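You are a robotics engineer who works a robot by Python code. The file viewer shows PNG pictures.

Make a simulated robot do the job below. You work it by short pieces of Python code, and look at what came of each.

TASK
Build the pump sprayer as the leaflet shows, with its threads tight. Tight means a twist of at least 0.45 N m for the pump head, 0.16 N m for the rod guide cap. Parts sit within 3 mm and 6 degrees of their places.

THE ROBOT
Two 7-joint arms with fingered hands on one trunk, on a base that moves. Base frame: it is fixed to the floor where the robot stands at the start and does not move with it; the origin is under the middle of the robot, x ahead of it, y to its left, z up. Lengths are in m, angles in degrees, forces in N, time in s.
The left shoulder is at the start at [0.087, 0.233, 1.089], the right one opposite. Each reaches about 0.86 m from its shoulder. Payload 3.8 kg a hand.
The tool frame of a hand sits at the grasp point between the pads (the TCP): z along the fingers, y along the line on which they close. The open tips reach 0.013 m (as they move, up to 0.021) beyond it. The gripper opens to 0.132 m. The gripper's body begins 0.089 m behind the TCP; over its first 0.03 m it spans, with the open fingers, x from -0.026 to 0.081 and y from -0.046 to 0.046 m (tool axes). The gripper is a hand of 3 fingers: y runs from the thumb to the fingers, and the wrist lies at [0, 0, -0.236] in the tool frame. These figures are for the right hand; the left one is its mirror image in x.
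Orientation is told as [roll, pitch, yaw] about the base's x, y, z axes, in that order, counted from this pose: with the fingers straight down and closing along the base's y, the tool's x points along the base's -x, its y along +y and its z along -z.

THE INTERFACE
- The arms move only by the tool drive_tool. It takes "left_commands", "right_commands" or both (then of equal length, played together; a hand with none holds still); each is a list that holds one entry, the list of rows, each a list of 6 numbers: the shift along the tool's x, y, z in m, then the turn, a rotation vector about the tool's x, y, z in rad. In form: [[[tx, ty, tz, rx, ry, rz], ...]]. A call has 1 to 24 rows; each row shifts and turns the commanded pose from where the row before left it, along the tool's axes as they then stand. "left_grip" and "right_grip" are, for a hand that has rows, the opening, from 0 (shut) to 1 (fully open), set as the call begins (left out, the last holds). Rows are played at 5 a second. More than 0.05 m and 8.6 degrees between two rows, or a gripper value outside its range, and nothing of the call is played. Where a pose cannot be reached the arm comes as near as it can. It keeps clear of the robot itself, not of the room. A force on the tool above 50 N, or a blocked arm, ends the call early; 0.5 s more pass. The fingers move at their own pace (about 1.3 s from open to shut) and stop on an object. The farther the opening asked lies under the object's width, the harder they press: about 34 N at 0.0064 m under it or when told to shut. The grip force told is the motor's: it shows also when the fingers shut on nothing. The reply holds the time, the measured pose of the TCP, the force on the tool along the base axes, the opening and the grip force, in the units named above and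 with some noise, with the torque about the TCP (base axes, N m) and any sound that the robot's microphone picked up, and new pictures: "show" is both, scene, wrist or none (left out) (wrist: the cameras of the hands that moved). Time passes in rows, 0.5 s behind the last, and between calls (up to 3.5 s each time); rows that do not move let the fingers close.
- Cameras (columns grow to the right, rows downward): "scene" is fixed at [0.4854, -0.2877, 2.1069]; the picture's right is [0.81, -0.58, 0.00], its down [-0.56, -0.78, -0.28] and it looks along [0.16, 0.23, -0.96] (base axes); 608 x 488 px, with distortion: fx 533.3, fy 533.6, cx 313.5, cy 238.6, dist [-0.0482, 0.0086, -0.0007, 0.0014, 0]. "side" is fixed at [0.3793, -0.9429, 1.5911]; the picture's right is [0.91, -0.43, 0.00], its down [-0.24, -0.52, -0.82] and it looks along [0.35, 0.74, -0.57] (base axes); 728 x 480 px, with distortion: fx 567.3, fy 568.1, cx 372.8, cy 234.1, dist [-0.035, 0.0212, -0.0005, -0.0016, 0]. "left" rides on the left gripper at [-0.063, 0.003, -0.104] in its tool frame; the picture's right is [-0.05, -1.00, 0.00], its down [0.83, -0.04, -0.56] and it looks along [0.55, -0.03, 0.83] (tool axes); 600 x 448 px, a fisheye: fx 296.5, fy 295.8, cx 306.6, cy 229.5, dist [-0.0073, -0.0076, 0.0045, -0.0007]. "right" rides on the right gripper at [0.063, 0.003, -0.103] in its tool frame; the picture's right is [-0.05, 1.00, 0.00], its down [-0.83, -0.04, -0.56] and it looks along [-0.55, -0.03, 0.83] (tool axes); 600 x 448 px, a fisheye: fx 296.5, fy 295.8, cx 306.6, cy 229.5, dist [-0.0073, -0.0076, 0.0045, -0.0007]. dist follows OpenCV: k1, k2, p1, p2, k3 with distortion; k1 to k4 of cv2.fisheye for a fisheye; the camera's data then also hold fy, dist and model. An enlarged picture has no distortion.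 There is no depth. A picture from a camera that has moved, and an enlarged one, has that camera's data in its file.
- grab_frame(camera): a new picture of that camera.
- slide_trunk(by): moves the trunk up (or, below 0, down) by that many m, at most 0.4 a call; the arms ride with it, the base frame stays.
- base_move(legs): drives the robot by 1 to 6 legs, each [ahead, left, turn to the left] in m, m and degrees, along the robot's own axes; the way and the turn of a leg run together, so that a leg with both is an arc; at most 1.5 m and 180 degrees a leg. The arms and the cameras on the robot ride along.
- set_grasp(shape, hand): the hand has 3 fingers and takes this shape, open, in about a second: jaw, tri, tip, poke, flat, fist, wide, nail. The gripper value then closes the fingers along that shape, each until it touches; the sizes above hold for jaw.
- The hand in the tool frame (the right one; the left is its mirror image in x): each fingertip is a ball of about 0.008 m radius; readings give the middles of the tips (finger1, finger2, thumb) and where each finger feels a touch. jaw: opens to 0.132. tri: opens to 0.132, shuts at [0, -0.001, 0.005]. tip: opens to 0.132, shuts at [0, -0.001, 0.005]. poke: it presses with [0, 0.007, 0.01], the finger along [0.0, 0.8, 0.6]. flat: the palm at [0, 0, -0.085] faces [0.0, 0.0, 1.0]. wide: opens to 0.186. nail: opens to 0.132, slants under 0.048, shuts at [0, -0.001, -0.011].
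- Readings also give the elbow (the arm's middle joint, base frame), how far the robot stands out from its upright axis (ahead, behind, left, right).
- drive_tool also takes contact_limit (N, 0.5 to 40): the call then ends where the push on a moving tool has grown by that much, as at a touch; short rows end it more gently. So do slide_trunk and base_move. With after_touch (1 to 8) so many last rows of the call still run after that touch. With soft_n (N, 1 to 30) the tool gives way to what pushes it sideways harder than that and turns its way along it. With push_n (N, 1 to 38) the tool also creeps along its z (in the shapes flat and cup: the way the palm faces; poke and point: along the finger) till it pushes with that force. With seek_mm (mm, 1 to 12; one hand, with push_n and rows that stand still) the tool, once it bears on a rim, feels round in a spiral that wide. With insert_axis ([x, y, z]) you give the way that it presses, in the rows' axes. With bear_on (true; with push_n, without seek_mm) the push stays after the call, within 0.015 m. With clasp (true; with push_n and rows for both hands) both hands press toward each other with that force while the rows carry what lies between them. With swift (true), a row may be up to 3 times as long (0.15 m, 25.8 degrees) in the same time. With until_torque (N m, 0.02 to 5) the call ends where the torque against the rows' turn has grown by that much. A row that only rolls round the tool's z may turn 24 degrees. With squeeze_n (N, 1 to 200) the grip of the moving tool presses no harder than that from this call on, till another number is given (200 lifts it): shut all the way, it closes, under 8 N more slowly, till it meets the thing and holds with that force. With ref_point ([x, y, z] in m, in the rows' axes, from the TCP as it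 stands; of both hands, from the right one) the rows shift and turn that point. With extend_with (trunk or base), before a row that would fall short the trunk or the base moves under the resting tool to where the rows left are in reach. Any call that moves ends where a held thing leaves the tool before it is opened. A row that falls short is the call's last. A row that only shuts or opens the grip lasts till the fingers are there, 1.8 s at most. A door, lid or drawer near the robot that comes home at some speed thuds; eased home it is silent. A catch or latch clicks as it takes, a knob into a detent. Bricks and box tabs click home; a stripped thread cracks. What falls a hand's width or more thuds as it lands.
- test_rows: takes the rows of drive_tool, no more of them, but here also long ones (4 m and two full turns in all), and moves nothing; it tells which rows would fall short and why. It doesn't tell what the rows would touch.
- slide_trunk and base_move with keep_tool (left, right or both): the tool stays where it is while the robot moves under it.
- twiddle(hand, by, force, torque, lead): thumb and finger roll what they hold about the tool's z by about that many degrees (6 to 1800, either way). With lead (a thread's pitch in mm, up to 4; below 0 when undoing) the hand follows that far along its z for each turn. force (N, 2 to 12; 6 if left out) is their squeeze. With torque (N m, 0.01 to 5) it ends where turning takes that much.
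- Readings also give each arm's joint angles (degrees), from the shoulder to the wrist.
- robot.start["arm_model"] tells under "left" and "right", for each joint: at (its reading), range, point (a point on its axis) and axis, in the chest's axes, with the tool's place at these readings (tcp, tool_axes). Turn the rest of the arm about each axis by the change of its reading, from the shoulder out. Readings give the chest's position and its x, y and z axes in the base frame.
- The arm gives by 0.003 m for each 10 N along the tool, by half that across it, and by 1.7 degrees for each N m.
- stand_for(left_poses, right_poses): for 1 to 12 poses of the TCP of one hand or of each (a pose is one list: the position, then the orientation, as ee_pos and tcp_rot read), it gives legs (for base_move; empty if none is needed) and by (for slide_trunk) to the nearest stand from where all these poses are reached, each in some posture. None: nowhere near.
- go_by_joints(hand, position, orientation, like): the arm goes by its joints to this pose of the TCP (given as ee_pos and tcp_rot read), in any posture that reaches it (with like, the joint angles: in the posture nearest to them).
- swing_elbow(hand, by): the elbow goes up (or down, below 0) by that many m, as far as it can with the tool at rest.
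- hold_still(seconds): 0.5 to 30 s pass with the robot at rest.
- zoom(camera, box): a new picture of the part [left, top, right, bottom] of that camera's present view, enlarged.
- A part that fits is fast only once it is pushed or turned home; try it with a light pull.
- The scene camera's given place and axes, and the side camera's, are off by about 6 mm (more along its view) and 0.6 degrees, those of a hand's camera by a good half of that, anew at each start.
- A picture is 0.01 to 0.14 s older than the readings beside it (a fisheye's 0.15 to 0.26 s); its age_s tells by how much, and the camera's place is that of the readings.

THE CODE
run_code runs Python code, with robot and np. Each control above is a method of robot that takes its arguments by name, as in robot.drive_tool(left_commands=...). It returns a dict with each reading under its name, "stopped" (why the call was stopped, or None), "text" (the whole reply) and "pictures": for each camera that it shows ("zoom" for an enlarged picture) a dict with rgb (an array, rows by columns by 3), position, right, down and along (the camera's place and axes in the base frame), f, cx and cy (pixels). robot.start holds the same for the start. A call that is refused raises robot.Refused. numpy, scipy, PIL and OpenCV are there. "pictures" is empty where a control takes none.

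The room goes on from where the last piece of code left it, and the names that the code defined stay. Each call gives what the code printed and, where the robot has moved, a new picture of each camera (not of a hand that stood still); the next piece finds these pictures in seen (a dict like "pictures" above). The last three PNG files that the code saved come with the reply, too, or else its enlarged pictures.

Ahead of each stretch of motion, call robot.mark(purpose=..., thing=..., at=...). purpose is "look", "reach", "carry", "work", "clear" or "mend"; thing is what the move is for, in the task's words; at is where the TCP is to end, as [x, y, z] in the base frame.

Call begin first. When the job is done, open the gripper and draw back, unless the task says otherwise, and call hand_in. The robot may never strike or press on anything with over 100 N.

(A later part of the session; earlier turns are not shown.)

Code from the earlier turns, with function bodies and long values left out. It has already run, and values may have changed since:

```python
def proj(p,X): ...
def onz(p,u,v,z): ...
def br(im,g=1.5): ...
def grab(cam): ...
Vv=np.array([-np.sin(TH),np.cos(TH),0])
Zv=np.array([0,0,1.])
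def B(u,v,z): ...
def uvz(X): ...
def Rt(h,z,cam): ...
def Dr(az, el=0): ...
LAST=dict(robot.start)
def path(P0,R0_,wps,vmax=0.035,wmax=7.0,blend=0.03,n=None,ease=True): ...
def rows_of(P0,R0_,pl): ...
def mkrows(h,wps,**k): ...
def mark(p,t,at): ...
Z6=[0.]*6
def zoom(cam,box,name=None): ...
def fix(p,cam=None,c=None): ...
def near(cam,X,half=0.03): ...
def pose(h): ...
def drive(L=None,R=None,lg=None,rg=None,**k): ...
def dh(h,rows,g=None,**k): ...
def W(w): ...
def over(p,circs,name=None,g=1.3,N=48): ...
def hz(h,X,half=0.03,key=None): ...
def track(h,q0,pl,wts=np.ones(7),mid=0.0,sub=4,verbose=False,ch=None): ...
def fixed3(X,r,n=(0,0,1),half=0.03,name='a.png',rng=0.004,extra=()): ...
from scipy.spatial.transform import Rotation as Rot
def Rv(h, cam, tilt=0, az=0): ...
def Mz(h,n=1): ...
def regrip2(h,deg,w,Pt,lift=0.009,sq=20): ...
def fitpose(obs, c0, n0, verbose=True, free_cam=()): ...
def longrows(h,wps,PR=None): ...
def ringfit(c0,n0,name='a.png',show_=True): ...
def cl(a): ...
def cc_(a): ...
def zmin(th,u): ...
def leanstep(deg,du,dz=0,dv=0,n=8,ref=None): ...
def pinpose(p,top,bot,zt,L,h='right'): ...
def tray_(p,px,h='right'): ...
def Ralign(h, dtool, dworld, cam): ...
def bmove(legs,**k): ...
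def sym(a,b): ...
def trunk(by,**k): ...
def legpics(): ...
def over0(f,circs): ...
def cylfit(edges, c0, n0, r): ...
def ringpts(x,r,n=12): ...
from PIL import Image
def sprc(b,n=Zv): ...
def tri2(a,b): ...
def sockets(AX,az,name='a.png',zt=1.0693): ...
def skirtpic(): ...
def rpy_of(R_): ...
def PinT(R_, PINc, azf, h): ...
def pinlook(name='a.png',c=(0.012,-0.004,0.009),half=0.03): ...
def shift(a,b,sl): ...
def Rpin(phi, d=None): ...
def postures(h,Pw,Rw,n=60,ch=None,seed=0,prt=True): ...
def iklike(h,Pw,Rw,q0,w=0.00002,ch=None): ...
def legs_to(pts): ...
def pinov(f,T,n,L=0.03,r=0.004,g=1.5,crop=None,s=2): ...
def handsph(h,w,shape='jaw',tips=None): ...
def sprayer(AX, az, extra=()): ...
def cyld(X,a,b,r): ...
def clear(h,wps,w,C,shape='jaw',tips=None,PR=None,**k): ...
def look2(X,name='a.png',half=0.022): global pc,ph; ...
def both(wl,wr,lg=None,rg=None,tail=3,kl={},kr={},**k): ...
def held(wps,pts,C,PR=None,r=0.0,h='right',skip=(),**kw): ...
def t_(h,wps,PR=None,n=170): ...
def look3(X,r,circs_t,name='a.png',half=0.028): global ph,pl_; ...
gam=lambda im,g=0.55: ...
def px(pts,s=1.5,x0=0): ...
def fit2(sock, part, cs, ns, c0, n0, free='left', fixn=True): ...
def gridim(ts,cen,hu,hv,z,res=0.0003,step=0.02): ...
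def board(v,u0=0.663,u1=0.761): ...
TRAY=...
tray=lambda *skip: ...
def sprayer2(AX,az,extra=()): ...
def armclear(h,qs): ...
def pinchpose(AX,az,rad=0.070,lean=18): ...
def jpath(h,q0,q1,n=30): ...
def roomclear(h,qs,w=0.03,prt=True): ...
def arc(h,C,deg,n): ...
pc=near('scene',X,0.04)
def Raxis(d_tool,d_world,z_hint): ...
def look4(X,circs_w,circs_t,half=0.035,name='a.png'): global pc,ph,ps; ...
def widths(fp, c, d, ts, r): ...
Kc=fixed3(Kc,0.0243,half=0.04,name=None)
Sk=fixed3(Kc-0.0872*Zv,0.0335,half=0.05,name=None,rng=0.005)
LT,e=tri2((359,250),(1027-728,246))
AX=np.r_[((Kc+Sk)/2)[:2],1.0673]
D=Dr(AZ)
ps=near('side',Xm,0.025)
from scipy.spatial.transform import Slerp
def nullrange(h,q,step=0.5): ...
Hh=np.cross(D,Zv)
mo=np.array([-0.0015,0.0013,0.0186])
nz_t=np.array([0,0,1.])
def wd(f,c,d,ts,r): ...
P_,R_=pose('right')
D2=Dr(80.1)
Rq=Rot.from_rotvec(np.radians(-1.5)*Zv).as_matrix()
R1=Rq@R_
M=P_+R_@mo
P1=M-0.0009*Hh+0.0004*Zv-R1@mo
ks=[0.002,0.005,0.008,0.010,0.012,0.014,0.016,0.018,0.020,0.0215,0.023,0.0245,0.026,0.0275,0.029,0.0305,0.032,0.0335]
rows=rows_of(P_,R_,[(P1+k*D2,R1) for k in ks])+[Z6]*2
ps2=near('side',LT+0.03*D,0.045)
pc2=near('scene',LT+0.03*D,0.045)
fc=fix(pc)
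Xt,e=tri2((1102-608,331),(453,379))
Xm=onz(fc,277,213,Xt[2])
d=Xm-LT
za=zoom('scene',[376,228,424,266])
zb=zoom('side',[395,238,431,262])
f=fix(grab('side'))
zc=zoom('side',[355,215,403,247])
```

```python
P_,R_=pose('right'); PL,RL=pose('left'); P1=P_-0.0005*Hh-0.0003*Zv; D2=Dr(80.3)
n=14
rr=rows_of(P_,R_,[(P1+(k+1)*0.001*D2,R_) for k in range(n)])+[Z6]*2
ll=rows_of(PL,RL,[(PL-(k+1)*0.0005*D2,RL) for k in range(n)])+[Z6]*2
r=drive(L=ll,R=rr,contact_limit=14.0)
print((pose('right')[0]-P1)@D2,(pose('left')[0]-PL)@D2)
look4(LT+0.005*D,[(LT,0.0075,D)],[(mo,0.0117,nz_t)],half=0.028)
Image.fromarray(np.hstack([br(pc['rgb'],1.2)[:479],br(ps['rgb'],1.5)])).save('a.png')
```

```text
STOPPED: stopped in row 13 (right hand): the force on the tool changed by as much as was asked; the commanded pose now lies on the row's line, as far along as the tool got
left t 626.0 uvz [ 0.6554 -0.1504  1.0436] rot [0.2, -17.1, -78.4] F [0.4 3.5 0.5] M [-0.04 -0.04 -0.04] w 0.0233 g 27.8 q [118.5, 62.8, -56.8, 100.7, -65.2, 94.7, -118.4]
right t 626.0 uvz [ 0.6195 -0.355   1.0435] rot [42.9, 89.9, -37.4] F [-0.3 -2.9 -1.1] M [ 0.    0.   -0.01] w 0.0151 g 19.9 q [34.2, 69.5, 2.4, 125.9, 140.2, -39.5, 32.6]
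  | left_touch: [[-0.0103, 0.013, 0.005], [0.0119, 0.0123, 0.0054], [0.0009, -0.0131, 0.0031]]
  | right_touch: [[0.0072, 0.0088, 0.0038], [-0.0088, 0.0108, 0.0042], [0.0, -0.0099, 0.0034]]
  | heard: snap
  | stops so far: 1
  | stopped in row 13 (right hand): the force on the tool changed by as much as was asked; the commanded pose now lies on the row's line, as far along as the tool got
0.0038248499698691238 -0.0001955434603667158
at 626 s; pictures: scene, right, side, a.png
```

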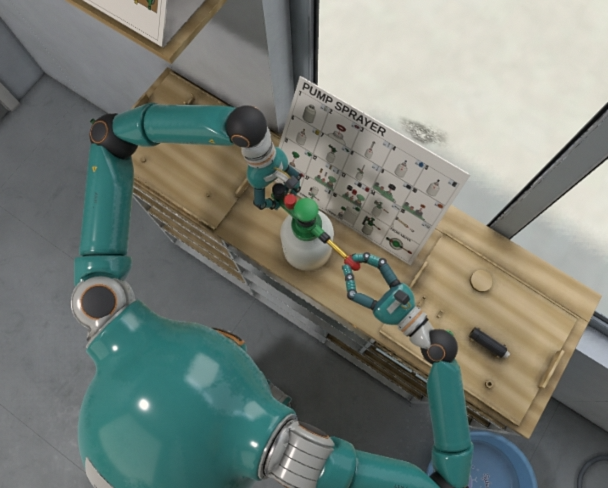

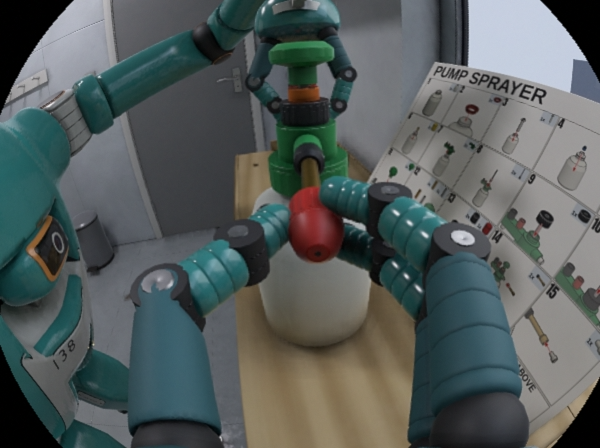

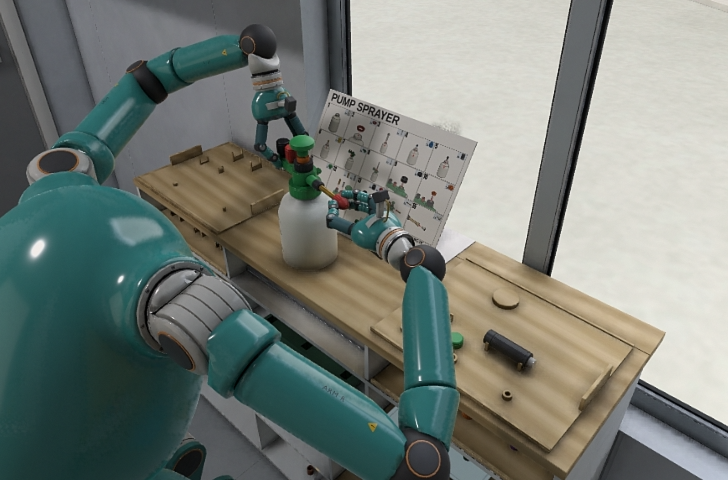

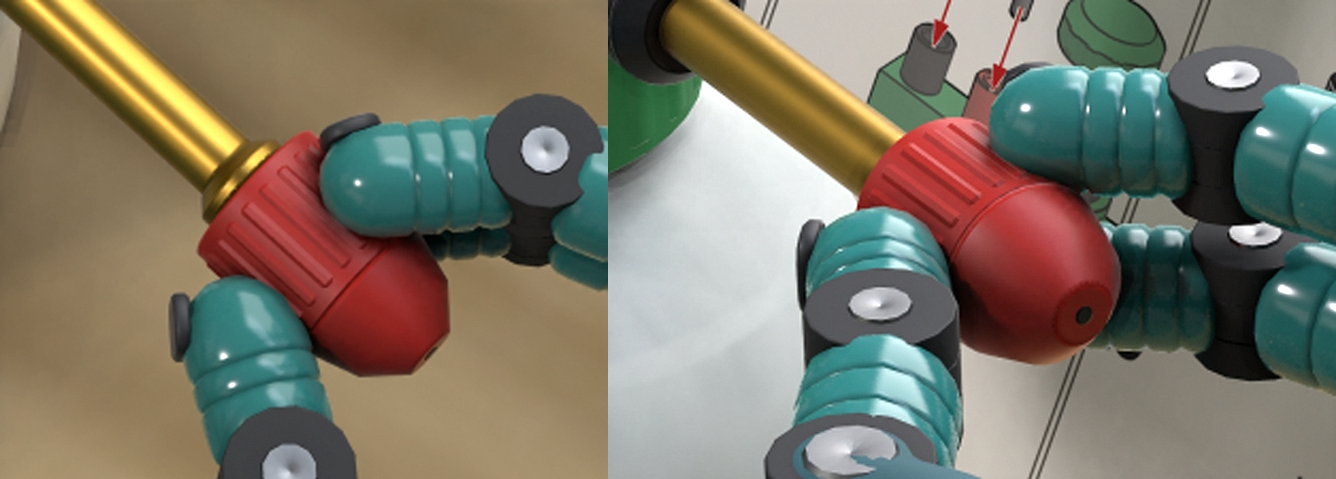

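```python
P_,R_=pose('right'); P1=P_.copy()
rows=rows_of(P_,R_,[(P_-(k+1)*0.001*D2,R_) for k in range(9)])+[Z6]*3
r=dh('right',rows,contact_limit=6.5)
print((pose('right')[0]-P1)@D2, np.array(LAST['right_ft_force'])@D2)
look4(LT+0.005*D,[(LT,0.0075,D)],[(mo,0.0117,nz_t)],half=0.028)
Image.fromarray(np.hstack([br(pc['rgb'],1.2)[:479],br(ps['rgb'],1.5)])).save('a.png')
```

```text
STOPPED: stopped in row 8 (right hand): the force on the tool changed by as much as was asked; the commanded pose now lies on the row's line, as far along as the tool got
right t 628.2 uvz [ 0.6169 -0.3575  1.0431] rot [74.7, 89.8, -5.4] F [-0.3  1.  -0.2] M [ 0.02 -0.01  0.01] w 0.0145 g 19.2 q [33.2, 69.3, 3.4, 126.0, 140.4, -40.0, 32.4]
  | left_touch: [[-0.0103, 0.013, 0.0044], [0.0121, 0.013, 0.0051], [-0.0004, -0.0133, 0.0034]]
  | right_touch: [[0.0066, 0.0079, 0.0049], [-0.0083, 0.0098, 0.0038], [0.0008, -0.0101, 0.0024]]
  | stops so far: 1
  | stopped in row 8 (right hand): the force on the tool changed by as much as was asked; the commanded pose now lies on the row's line, as far along as the tool got
-0.002935376609772455 0.9020594133828009
at 628 s; pictures: scene, right, side, a.png
```

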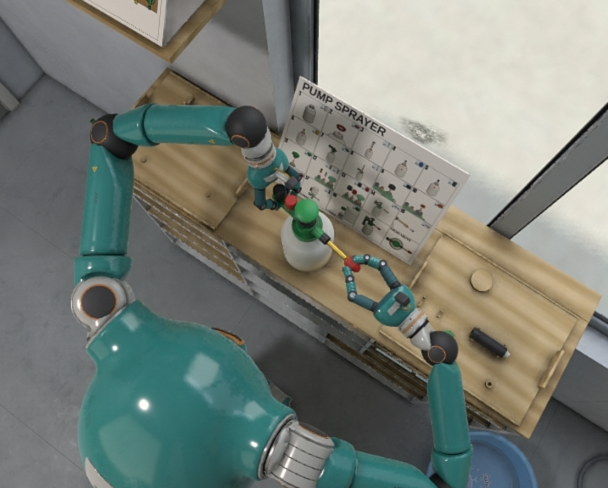

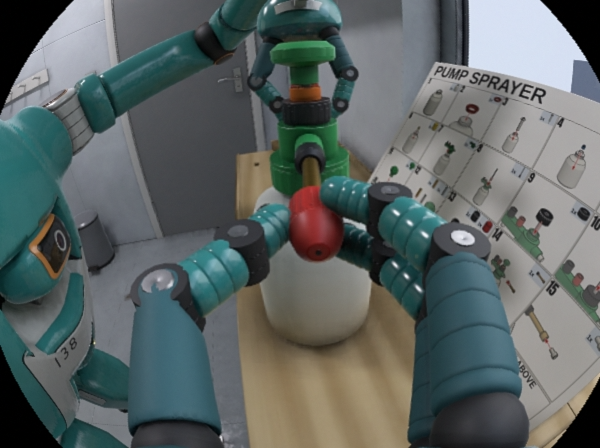

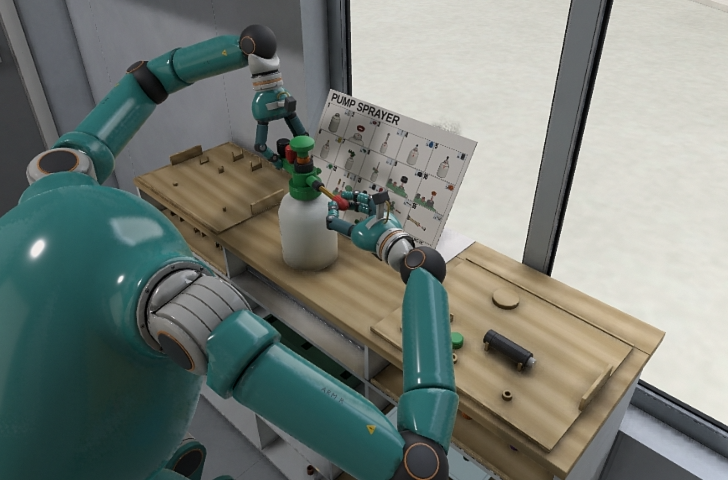

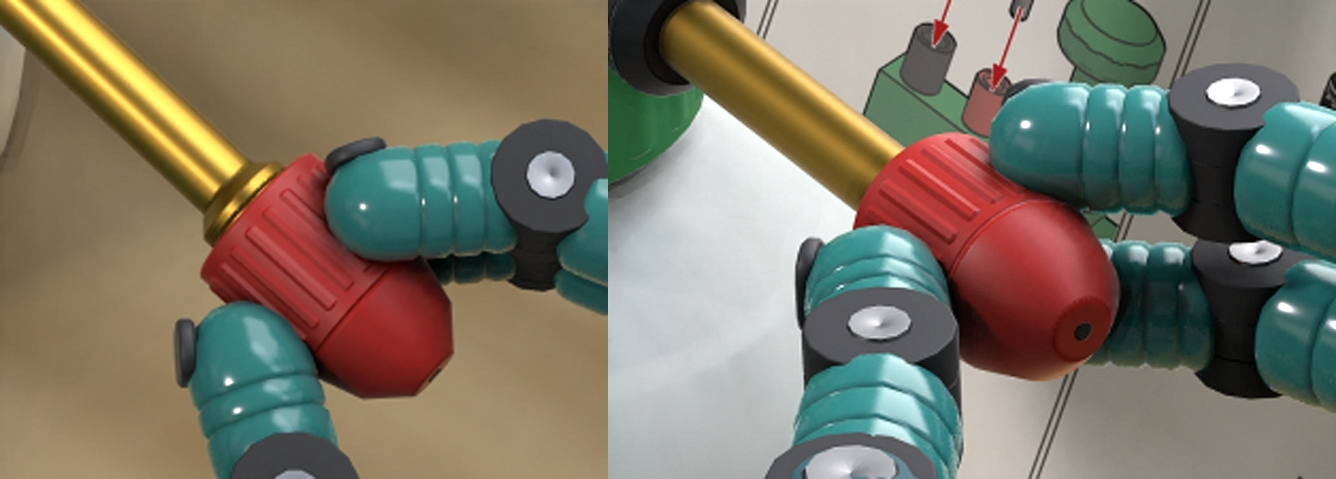

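```python
print(uvz(Kc),uvz(Sk),uvz(AX))
K2=fixed3(Kc+0.002*D,0.0243,half=0.04,name=None); im1=fixed3.im
S2=fixed3(Sk+0.002*D,0.0335,half=0.05,name=None); im2=fixed3.im
Image.fromarray(np.vstack([im1,im2])).save('a.png')
X=B(0.685,-0.705,0.865); fs=near('side',X,0.055); fc=near('scene',X,0.055)
cc=[(B(0.685,-0.655,0.865),0.014,Vv),(B(0.685,-0.748,0.865),0.014,Vv),(B(0.685,-0.757,0.865),0.008,Vv)]
Image.fromarray(np.hstack([over(fs,cc,N=24,g=1.8),over(fc,cc,N=24,g=1.8)[:479]])).save('b.png')
```

```text
[ 0.642  -0.226   1.1148] [ 0.6412 -0.2275  1.0278] [ 0.6416 -0.2268  1.0673]
fixed [ 0.6421 -0.2242  1.1147] [0.09, 0.09] [(np.float64(24.01), np.float64(0.78)), (np.float64(24.03), np.float64(0.68))]
fixed [ 0.641  -0.2261  1.0285] [0.75, 0.75] [(np.float64(33.51), np.float64(0.47)), (np.float64(33.45), np.float64(0.51))]
at 628 s; pictures: a.png, b.png
```

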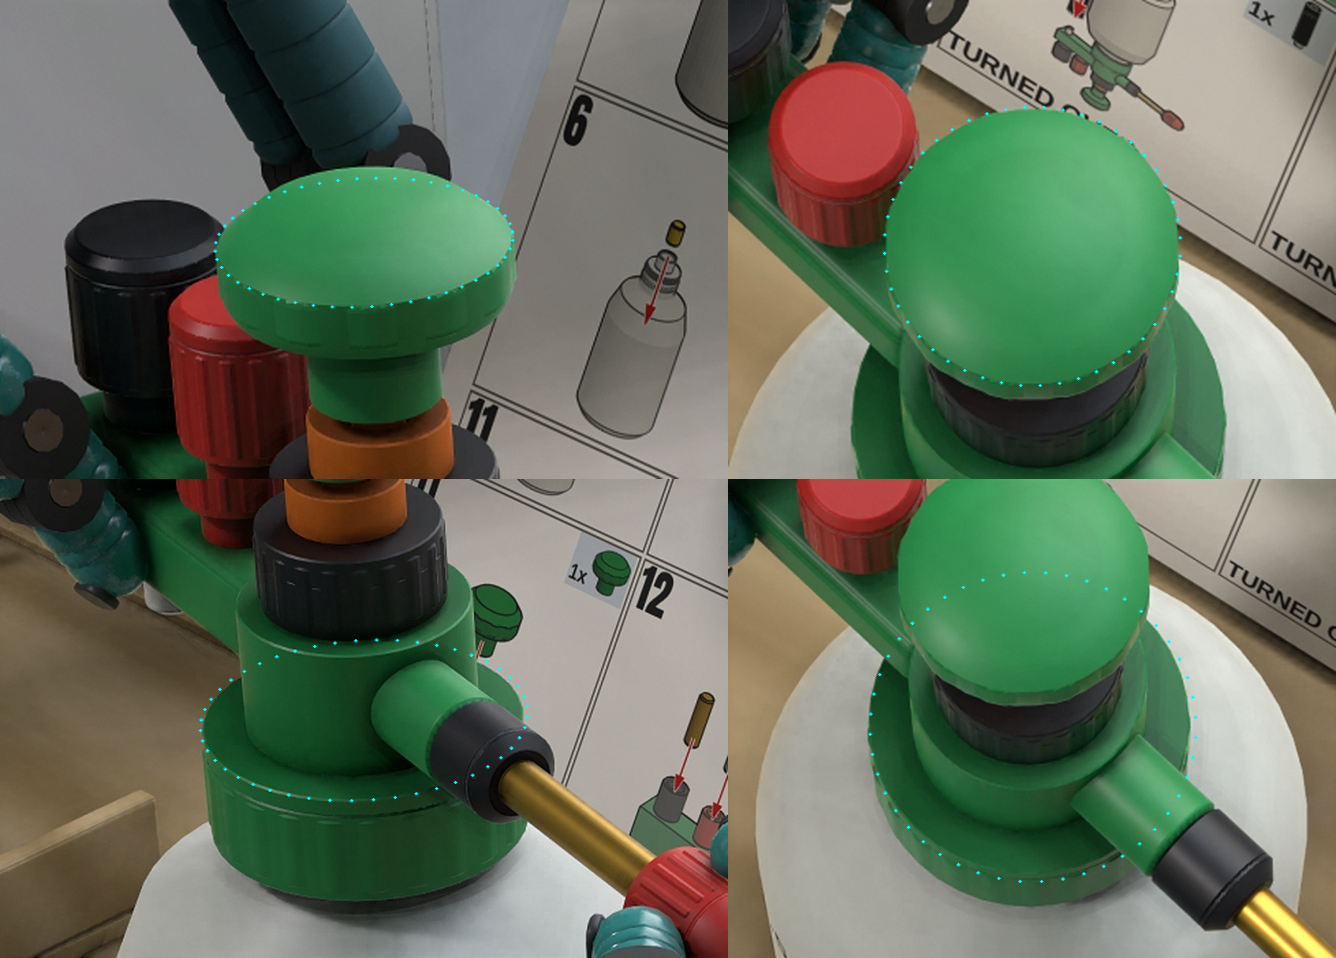

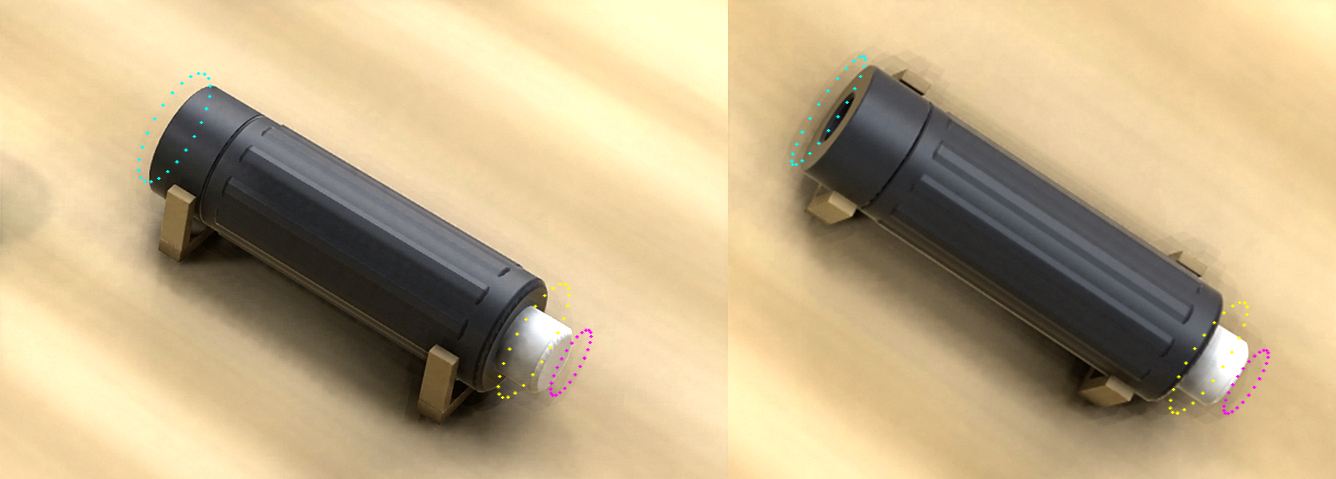

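```python
AX=B(0.6417,-0.225,1.0673); AZ=80.4
pS,pC=fs,fc; fs=fix(pS); fc=fix(pC)
c0=B(0.6835,-0.66,0.864); dv=-Vv
o={}
for f,n in ((fc,'scene'),(fs,'side')):
    o[n]=wd(f,c0,dv,[0.004,0.01,0.025,0.04,0.055,0.068,0.078],0.0142); print(n,uvz(widths(f,c0,dv,[0.04],0.0142)[1]).round(3),o[n])
E,e=tri2((553,362),(502,378)); print('spigot end',uvz(E),e)
Hc=onz(fc,109,117,0.864); print('hole',uvz(Hc))
```

```text
scene [0.966 0.    0.259] [[4.0, 1.63, 14.33], [10.0, 0.6, 15.4], [25.0, 1.18, 14.38], [40.0, 1.08, 14.38], [55.0, 0.98, 14.38], [68.0, 0.88, 14.38], [78.0, 0.13, 15.43]]
side [0.736 0.    0.677] [[4.0, -0.55, 15.1], [10.0, 0.53, 13.98], [25.0, 0.48, 14.33], [40.0, 0.38, 14.33], [55.0, 0.28, 14.33], [68.0, 0.18, 14.33], [78.0, 0.25, 14.15]]
spigot end [ 0.6838 -0.754   0.8638] [0.31, 0.31]
hole [ 0.6851 -0.6576  0.864 ]
at 628 s; pictures: none, as the robot has not moved
```

```python
def spr(AX,az,handle=False):
    o=np.array(AX); d=Dr(az); V=lambda z,r=0: o+z*Zv+r*d
    C=sprayer2(AX,az)+[('lance',V(-0.025,-0.042),V(-0.025,-0.062),0.011),('lance',V(-0.025,-0.06),V(-0.025,-0.12),0.0076),('nozzle',V(-0.025,-0.113),V(-0.025,-0.147),0.012)]
    if handle: C+=[('handle',V(-0.037,0.08),V(-0.123,0.08),0.0143),('hspig',V(-0.123,0.08),V(-0.134,0.08),0.008)]
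    return C
def xf(C,Q,piv,sh=0): return [(c[0],piv+Q@(c[1]-piv)+sh,piv+Q@(c[2]-piv)+sh,c[3]) for c in C]
PL,RL=pose('left'); qL=np.array(LAST['left_joint angles']); print(uvz(PL),uvz(PL-AX),np.linalg.norm((PL-AX)[:2]))
for AZ2 in (235,245,255):
    wl=arc('left',AX,AZ2-AZ,22)
    print(AZ2,robot.test_rows(left_commands=[rows_of(PL,RL,wl)])['text'].split('\n')[0][:160])
    o=track('left',qL,wl,mid=0.02); roomclear('left',[a[0] for a in o]); print('  left',o[10][0].round(0),o[-1][0].round(0),o[-1][2].round(2))
    for paz in (AZ2-180,AZ2-170):
        Rh=Rt('right',Dr(paz),Zv); Ph=AX+0.08*Dr(AZ2)+(-0.037-0.042)*Zv-Rh@np.array([0,0,0.004])
        for dz in (0,-0.025): print('  right',paz,iklike('right',Ph+dz*Zv,Rh,[33,60,3,126,130,-40,32]))
        clear('right',[],0.028,spr(AX,AZ2),PR=(Ph-0.022*Zv,Rh))
```

```text
[ 0.6548 -0.1526  1.0438] [ 0.0131  0.0724 -0.0235] 0.07356488965748512
235 every row is in reach
  shelf 65 wall 171 leaflet 136 mm [0 0 0]
  left [137.  59. -68. 125. -74.  89. -13.] [149.  29. -84.  90. -66. 101.  55.] [ 0.54 -0.05  1.27]
  right 55 (array([ 26.,  32.,   0., 144.,  67., -44.,  73.]), np.float64(0.0254), array([ 0.3 , -0.63,  0.79]))
  right 55 (array([ 21.,  26.,  -0., 144.,  67., -46.,  66.]), np.float64(0.0159), array([ 0.27, -0.61,  0.77]))
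  clear (1 steps): bottle/f2nail 13.2@0, shoulder/f1nail 19.2@0, stub/f1tip 28.9@0, arm/f1tip 45.2@0
  right 65 (array([ 28.,  45.,  -1., 143.,  80., -38.,  71.]), np.float64(0.0), array([ 0.32, -0.69,  0.83]))
  right 65 (array([ 25.,  46.,  -4., 141.,  83., -34.,  64.]), np.float64(0.0), array([ 0.3 , -0.69,  0.83]))
  clear (1 steps): bottle/f2nail 8.3@0, shoulder/f1nail 14.3@0, stub/f1tip 28.9@0, skirt/f1nail 41.6@0
245 every row is in reach
  shelf 65 wall 172 leaflet 137 mm [0 0 0]
  left [138.  57. -69. 124. -74.  90.  -7.] [149.  27. -86.  84. -65. 102.  60.] [ 0.54 -0.06  1.27]
  right 65 (array([ 29.,  49.,  -2., 141.,  84., -34.,  69.]), np.float64(0.0), array([ 0.32, -0.7 ,  0.85]))
  right 65 (array([ 26.,  51.,  -6., 139.,  88., -29.,  61.]), np.float64(0.0), array([ 0.31, -0.71,  0.85]))
  clear (1 steps): bottle/f2nail 13.2@0, shoulder/f1nail 19.2@0, stub/f1tip 28.9@0, arm/f1tip 45.2@0
  right 75 (array([ 34.,  63., -10., 133., 120., -28.,  40.]), np.float64(0.0), array([ 0.35, -0.74,  0.91]))
  right 75 (array([ 32.,  59., -10., 131., 119., -30.,  36.]), np.float64(0.0), array([ 0.34, -0.73,  0.89]))
  clear (1 steps): bottle/f2nail 8.3@0, shoulder/f1nail 14.3@0, stub/f1tip 28.9@0, skirt/f1nail 41.6@0
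255 every row is in reach
  shelf 66 wall 173 leaflet 138 mm [0 0 0]
  left [140.  55. -70. 123. -74.  91.  -1.] [149.  24. -88.  77. -63. 104.  66.] [ 0.54 -0.07  1.26]
  right 75 (array([ 35.,  62.,  -9., 130., 121., -30.,  39.]), np.float64(0.0), array([ 0.36, -0.74,  0.91]))
  right 75 (array([ 33.,  58., -10., 128., 121., -32.,  35.]), np.float64(0.0), array([ 0.35, -0.73,  0.89]))
  clear (1 steps): bottle/f2nail 13.2@0, shoulder/f1nail 19.2@0, stub/f1tip 28.9@0, arm/f1tip 45.2@0
  right 85 (array([ 40.,  56.,  -8., 121., 129., -46.,  32.]), np.float64(0.0), array([ 0.38, -0.72,  0.89]))
  right 85 (array([ 38.,  54.,  -9., 120., 128., -47.,  28.]), np.float64(0.0), array([ 0.37, -0.71,  0.87]))
  clear (1 steps): bottle/f2nail 8.3@0, shoulder/f1nail 14.3@0, stub/f1tip 28.9@0, skirt/f1nail 41.6@0
at 628 s; pictures: scene, side
```

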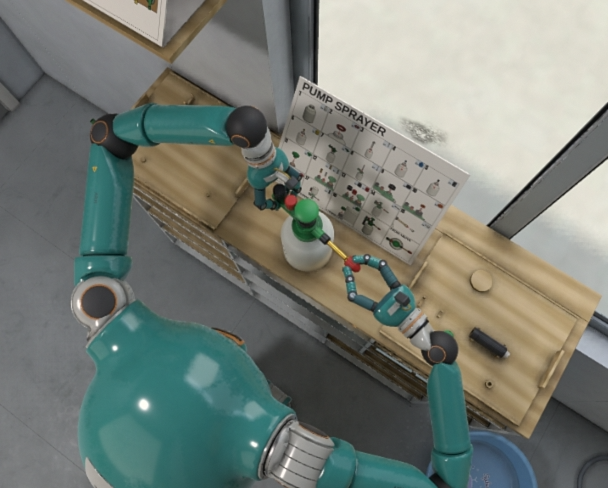

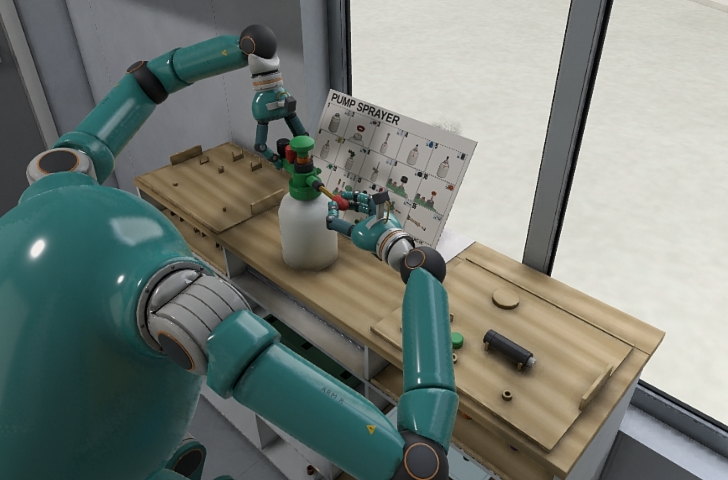

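```python
TRAY['handle']=[('handle',B(0.6852,-0.6578,0.8631),B(0.6846,-0.7435,0.8631),0.0144),('handle',B(0.6846,-0.7435,0.8631),B(0.6845,-0.754,0.8631),0.008)]
TRAY['posts']=[('post',B(0.685+s*0.017,v,0.846),B(0.685+s*0.017,v,0.866),0.0045) for s in(-1,1) for v in(-0.667,-0.735)]
TR=lambda *s: tray('lance','swirl','noz',*s)
HC=B(0.6849,-0.7,0.8631)
P_,R_=pose('right'); RG=Rv('right',89.6); PG=HC+0.004*Zv
sl=Slerp([0,1],Rot.from_matrix([R_,RG]))
w=[(P_-0.055*D2,R_,0.025),(B(0.635,-0.53,1.01),sl(0.5).as_matrix()),(PG+0.085*Zv+0.02*Vv,sl(0.95).as_matrix()),(PG+0.04*Zv,RG)]
rows=[Z6]*2+mkrows('right',w,vmax=0.04,wmax=7.5,blend=0.02)+[Z6]*3
tx=robot.test_rows(right_commands=[rows])['text']; print(len(rows),tx.split('\n')[0][:200], t_('right',w+[(PG,RG)]))
c1=clear('right',w,0.042,spr(AX,AZ)+TR(),blend=0.02,vmax=0.04,wmax=7.5,n=80)
clear('right',[(PG,RG)],0.042,TR(),PR=(PG+0.04*Zv,RG))
o=track('right',LAST['right_joint angles'],path(P_,R_,w+[(PG,RG)]),mid=0.02); m=roomclear('right',[a[0] for a in o],w=0.04); print(o[-1][0].round(0))
```

```text
21 every row is in reach every row is in reach
  clear (80 steps): nozzle/f2tip 9.0@1, lance/f2tip 19.7@0, handle/f1tip 26.2@79, post/f1tip 33.2@79
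  clear (10 steps): handle/f1tip 6.6@9, post/f1tip 11.9@9, bench/f1nail 12.8@9, holder/thdip 54.1@9
  shelf 500 wall 9000 leaflet 144 mm [0 0 6]
[ 64.  90. -30.  91.  91. -95.  20.]
at 628 s; pictures: scene, side
```

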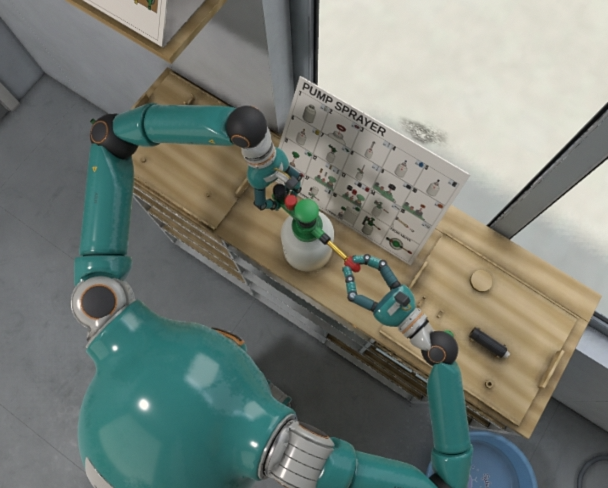

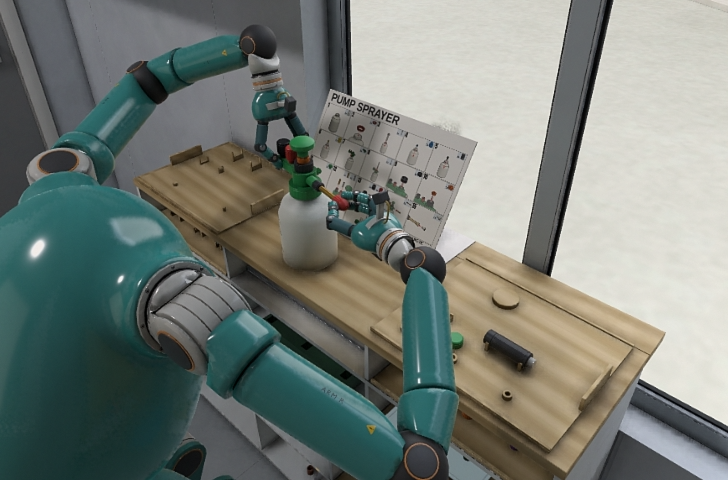

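```python
mark('reach','handle',PG)
r=dh('right',rows,W(0.044))
ph=hz('right',HC,0.06); f=fix(ph)
print(wd(f,B(0.6849,-0.66,0.8631),-Vv,[0.004,0.025,0.04,0.055],0.0143),uvz(widths(f,HC,-Vv,[0.0],0.0142)[1]).round(2))
over(ph,[(B(0.6852,-0.6578,0.8631),0.014,Vv),(B(0.6846,-0.7435,0.8631),0.014,Vv),(B(0.6845,-0.754,0.8631),0.008,Vv)],'a.png',g=1.7);
```

```text
right t 633.3 uvz [ 0.6848 -0.6999  0.9044] rot [-0.1, 0.2, -69.3] F [ 0.7 -0.6  0.5] M [-0.02 -0.   -0.02] w 0.0443 g 0.0 q [67.5, 90.5, -27.3, 89.9, 92.5, -100.7, 19.3]
  | left_mean force: [0.11, 0.58, 0.19]
  | left_touch: [[-0.0113, 0.0126, 0.0044], [0.0117, 0.0133, 0.0048], [0.0, -0.0127, 0.0031]]
  | right_mean force: [0.16, 0.04, -0.06]
  | stops so far: 1
[[4.0, -0.25, 14.15], [25.0, -0.35, 14.3], [40.0, -0.5, 14.3], [55.0, -0.63, 14.28]] [ 1.   -0.   -0.02]
at 633 s; pictures: scene, right, side, a.png
```

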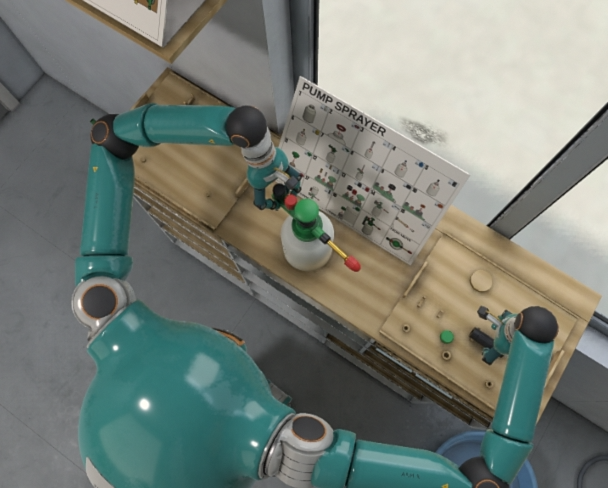

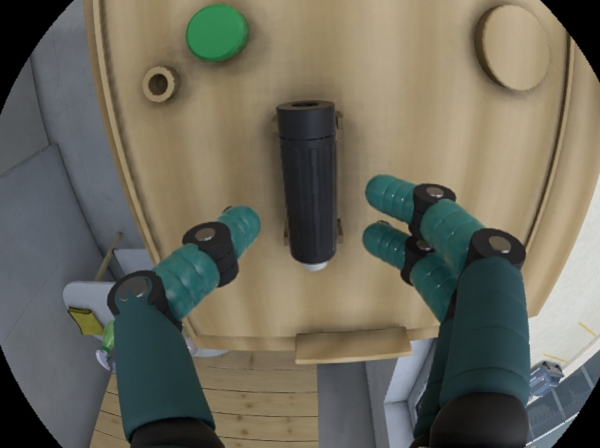

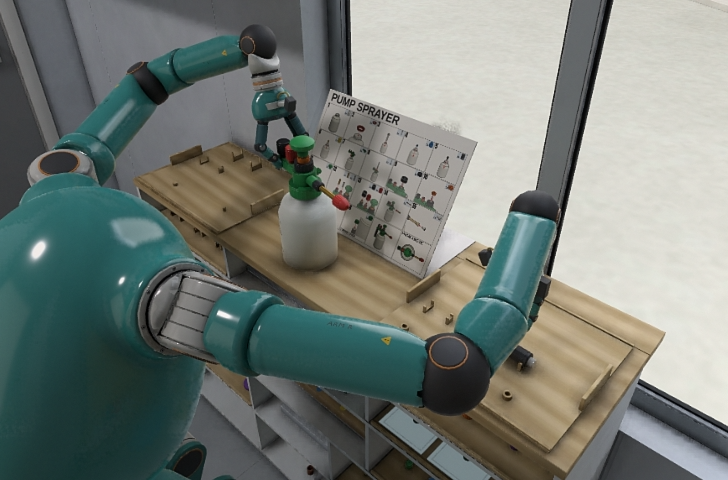

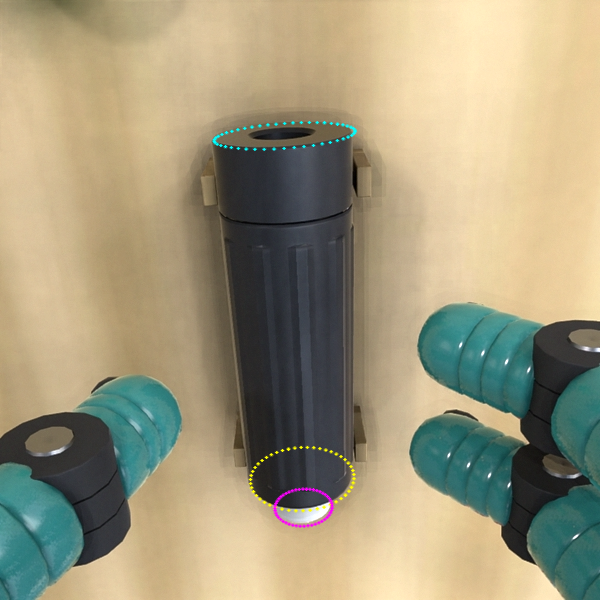

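```python
AZ2=250.0
PL,RL=pose('left'); P_,R_=pose('right')
wts=np.ones(23); wts[0]=wts[-1]=0.4; wts[1]=wts[-2]=0.8; ang=np.cumsum(wts)/wts.sum()*(AZ2-AZ); print(np.diff(ang).max())
wl=[]
for a in ang:
    Q=Rot.from_rotvec(np.radians(a)*Zv).as_matrix(); wl.append((AX+Q@(PL-AX),Q@RL))
L=rows_of(PL,RL,wl)+[Z6]
PG=B(0.6844,-0.7,0.8670); RG=Rv('right',89.6)
Rr=mkrows('right',[(PG,RG)],vmax=0.012); Rr+= [Z6]*(len(L)-len(Rr))
tx=robot.test_rows(left_commands=[L],right_commands=[Rr])['text']; print(tx[:200])
if 'fall short' not in tx:
    mark('work','pump sprayer',wl[-1][0])
    r=drive(L=L,R=Rr)
    K2=fixed3(B(0.6421,-0.2242,1.1147),0.0243,half=0.04)
```

```text
7.925233644859816
every row is in reach
left fingertips at the last pose, as now bent (base frame): [[0.662, -0.04, 1.042], [0.662, -0.063, 1.034], [0.699, -0.051, 1.04]]
right fingertips at the last pose, as now bent 
left t 638.5 uvz [ 0.6161 -0.2935  1.0434] rot [0.2, -17.3, 90.6] F [-2.  -1.6  2.9] M [ 0.    0.01 -0.01] w 0.0233 g 27.6 q [149.4, 25.6, -86.4, 80.2, -63.8, 103.3, 63.1]
right t 638.5 uvz [ 0.6848 -0.6999  0.8679] rot [0.2, -0.2, -69.3] F [-0.1  1.1  0.1] M [-0.01 -0.02 -0.02] w 0.0443 g 0.1 q [62.9, 89.7, -28.2, 91.3, 90.7, -95.5, 19.7]
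  | left_touch: [[-0.0104, 0.0135, 0.004], [0.012, 0.0133, 0.0052], [0.0, -0.0133, 0.0032]]
  | stops so far: 1
fixed [ 0.6464 -0.2203  1.1119] [0.13, 0.13] [(np.float64(24.32), np.float64(0.42)), (np.float64(24.25), np.float64(0.43))]
at 639 s; pictures: scene, right, left, side, a.png
```

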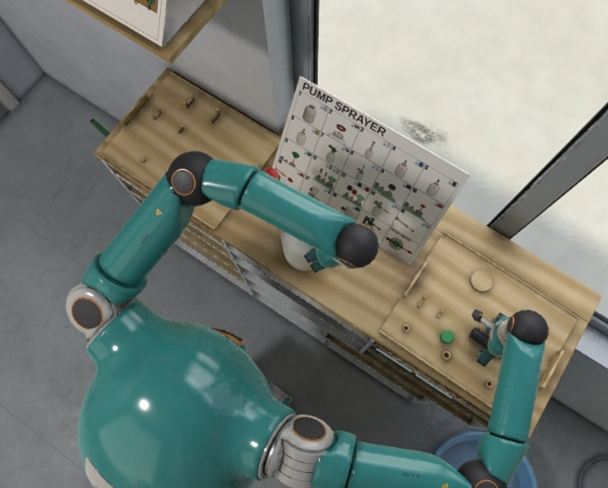

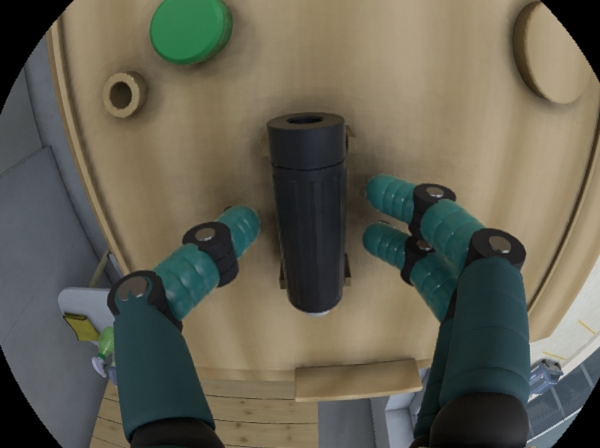

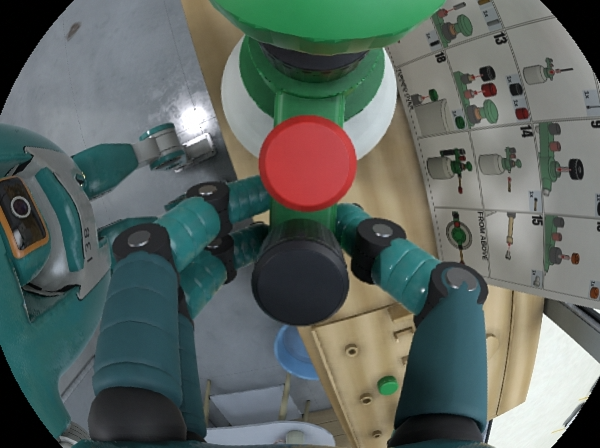

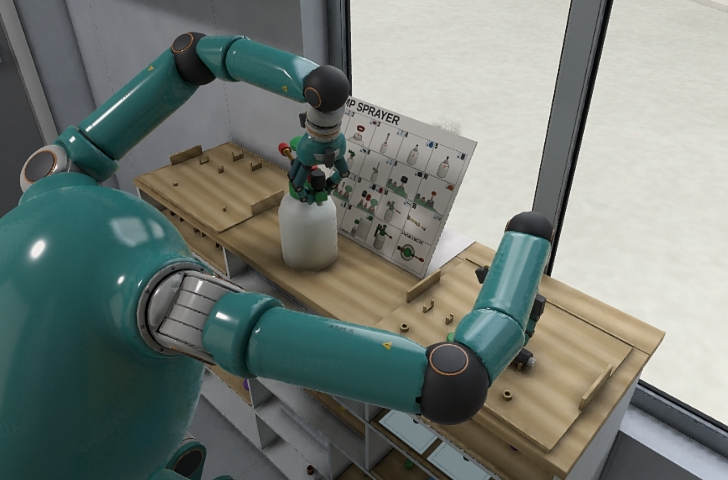

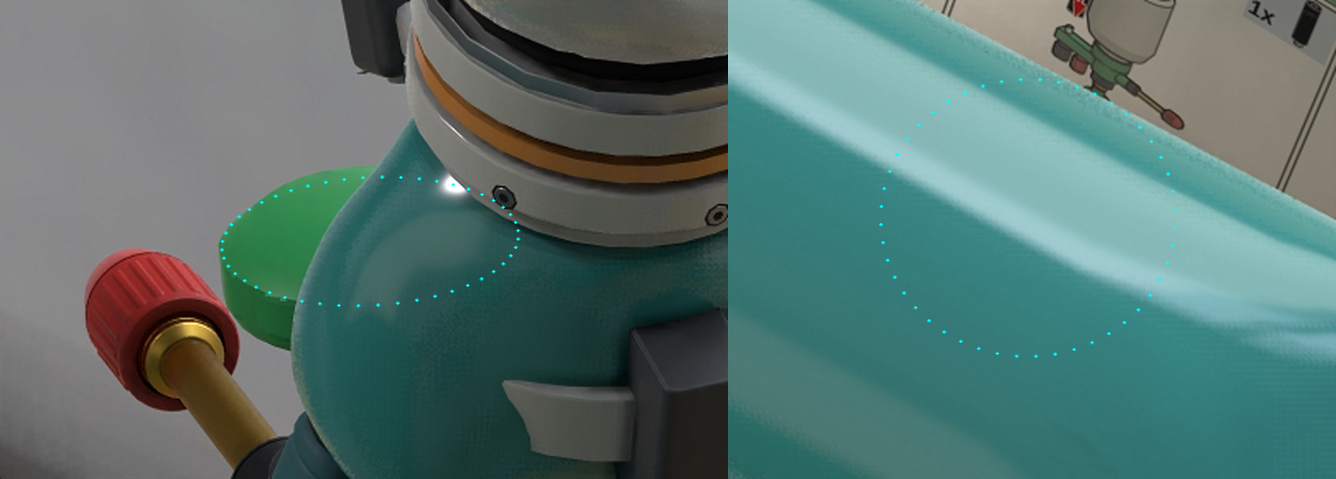

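```python
mark('reach','handle',PG)
r=dh('right',[Z6]*4,0.0,squeeze_n=30)
print(LAST['right_fingertips'])
P_,R_=pose('right')
ph=hz('right',HC+0.01*Vv,0.05); f=fix(ph)
print(wd(f,B(0.6849,-0.66,0.8631),-Vv,[0.004,0.01,0.02,0.068,0.075],0.0143))
over(ph,[(B(0.6848,-0.6578,0.8631),0.014,Vv),(B(0.6848,-0.6578,0.8631),0.0062,Vv),(B(0.6842,-0.7435,0.8631),0.014,Vv)],'a.png',g=1.7);
AZ=AZ2; D=Dr(AZ); ST=AX+0.08*D-0.056*Zv
ps=near('side',ST+0.01*Zv,0.04); pb=near('side',AX-0.13*Zv,0.13)
Image.fromarray(np.hstack([over(ps,[(ST,0.0055,Zv),(ST+0.019*Zv,0.0055,Zv),(AX+0.0808*D+0.018*Zv,0.0125,Zv),(AX-0.065*Zv,0.0335,Zv)],N=24,g=1.6),over(pb,[(AX-0.22*Zv,0.06,Zv),(AX-0.11*Zv,0.06,Zv)],g=1.3)])).save('b.png')
print(wd(fix(pb),AX,-Zv,[0.125,0.15,0.175,0.2,0.21],0.06))
```

```text
right t 640.6 uvz [ 0.685  -0.6998  0.8682] rot [0.2, -0.2, -69.3] F [-0.6  0.9 -0.1] M [-0.02 -0.02 -0.01] w 0.025 g 30.2 q [62.9, 89.7, -28.2, 91.3, 90.7, -95.5, 19.7]
  | left_mean force: [-0.74, -1.11, 2.84]
  | left_touch: [[-0.0117, 0.0133, 0.0049], [0.0118, 0.0123, 0.0049], [-0.0002, -0.0131, 0.0028]]
  | right_mean force: [0.01, -0.03, 0.11]
  | right_touch: [[0.0116, 0.0138, 0.004], [-0.0118, 0.014, 0.0037], [0.0005, -0.0143, 0.004]]
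  | stops so far: 1
[[0.0123, 0.0181, 0.0052], [-0.0117, 0.0191, 0.0042], [0.0001, -0.0194, 0.0032]]
[[4.0, 0.28, 14.33], [10.0, 0.75, 14.8], [20.0, 0.28, 14.53], [68.0, -0.8, 15.5], [75.0, 0.25, 14.8]]
[[125.0, -0.4, 60.1], [150.0, -0.28, 60.12], [175.0, -0.4, 60.15], [200.0, -0.38, 60.22], [210.0, -0.43, 60.18]]
at 641 s; pictures: scene, right, side, a.png, b.png
```

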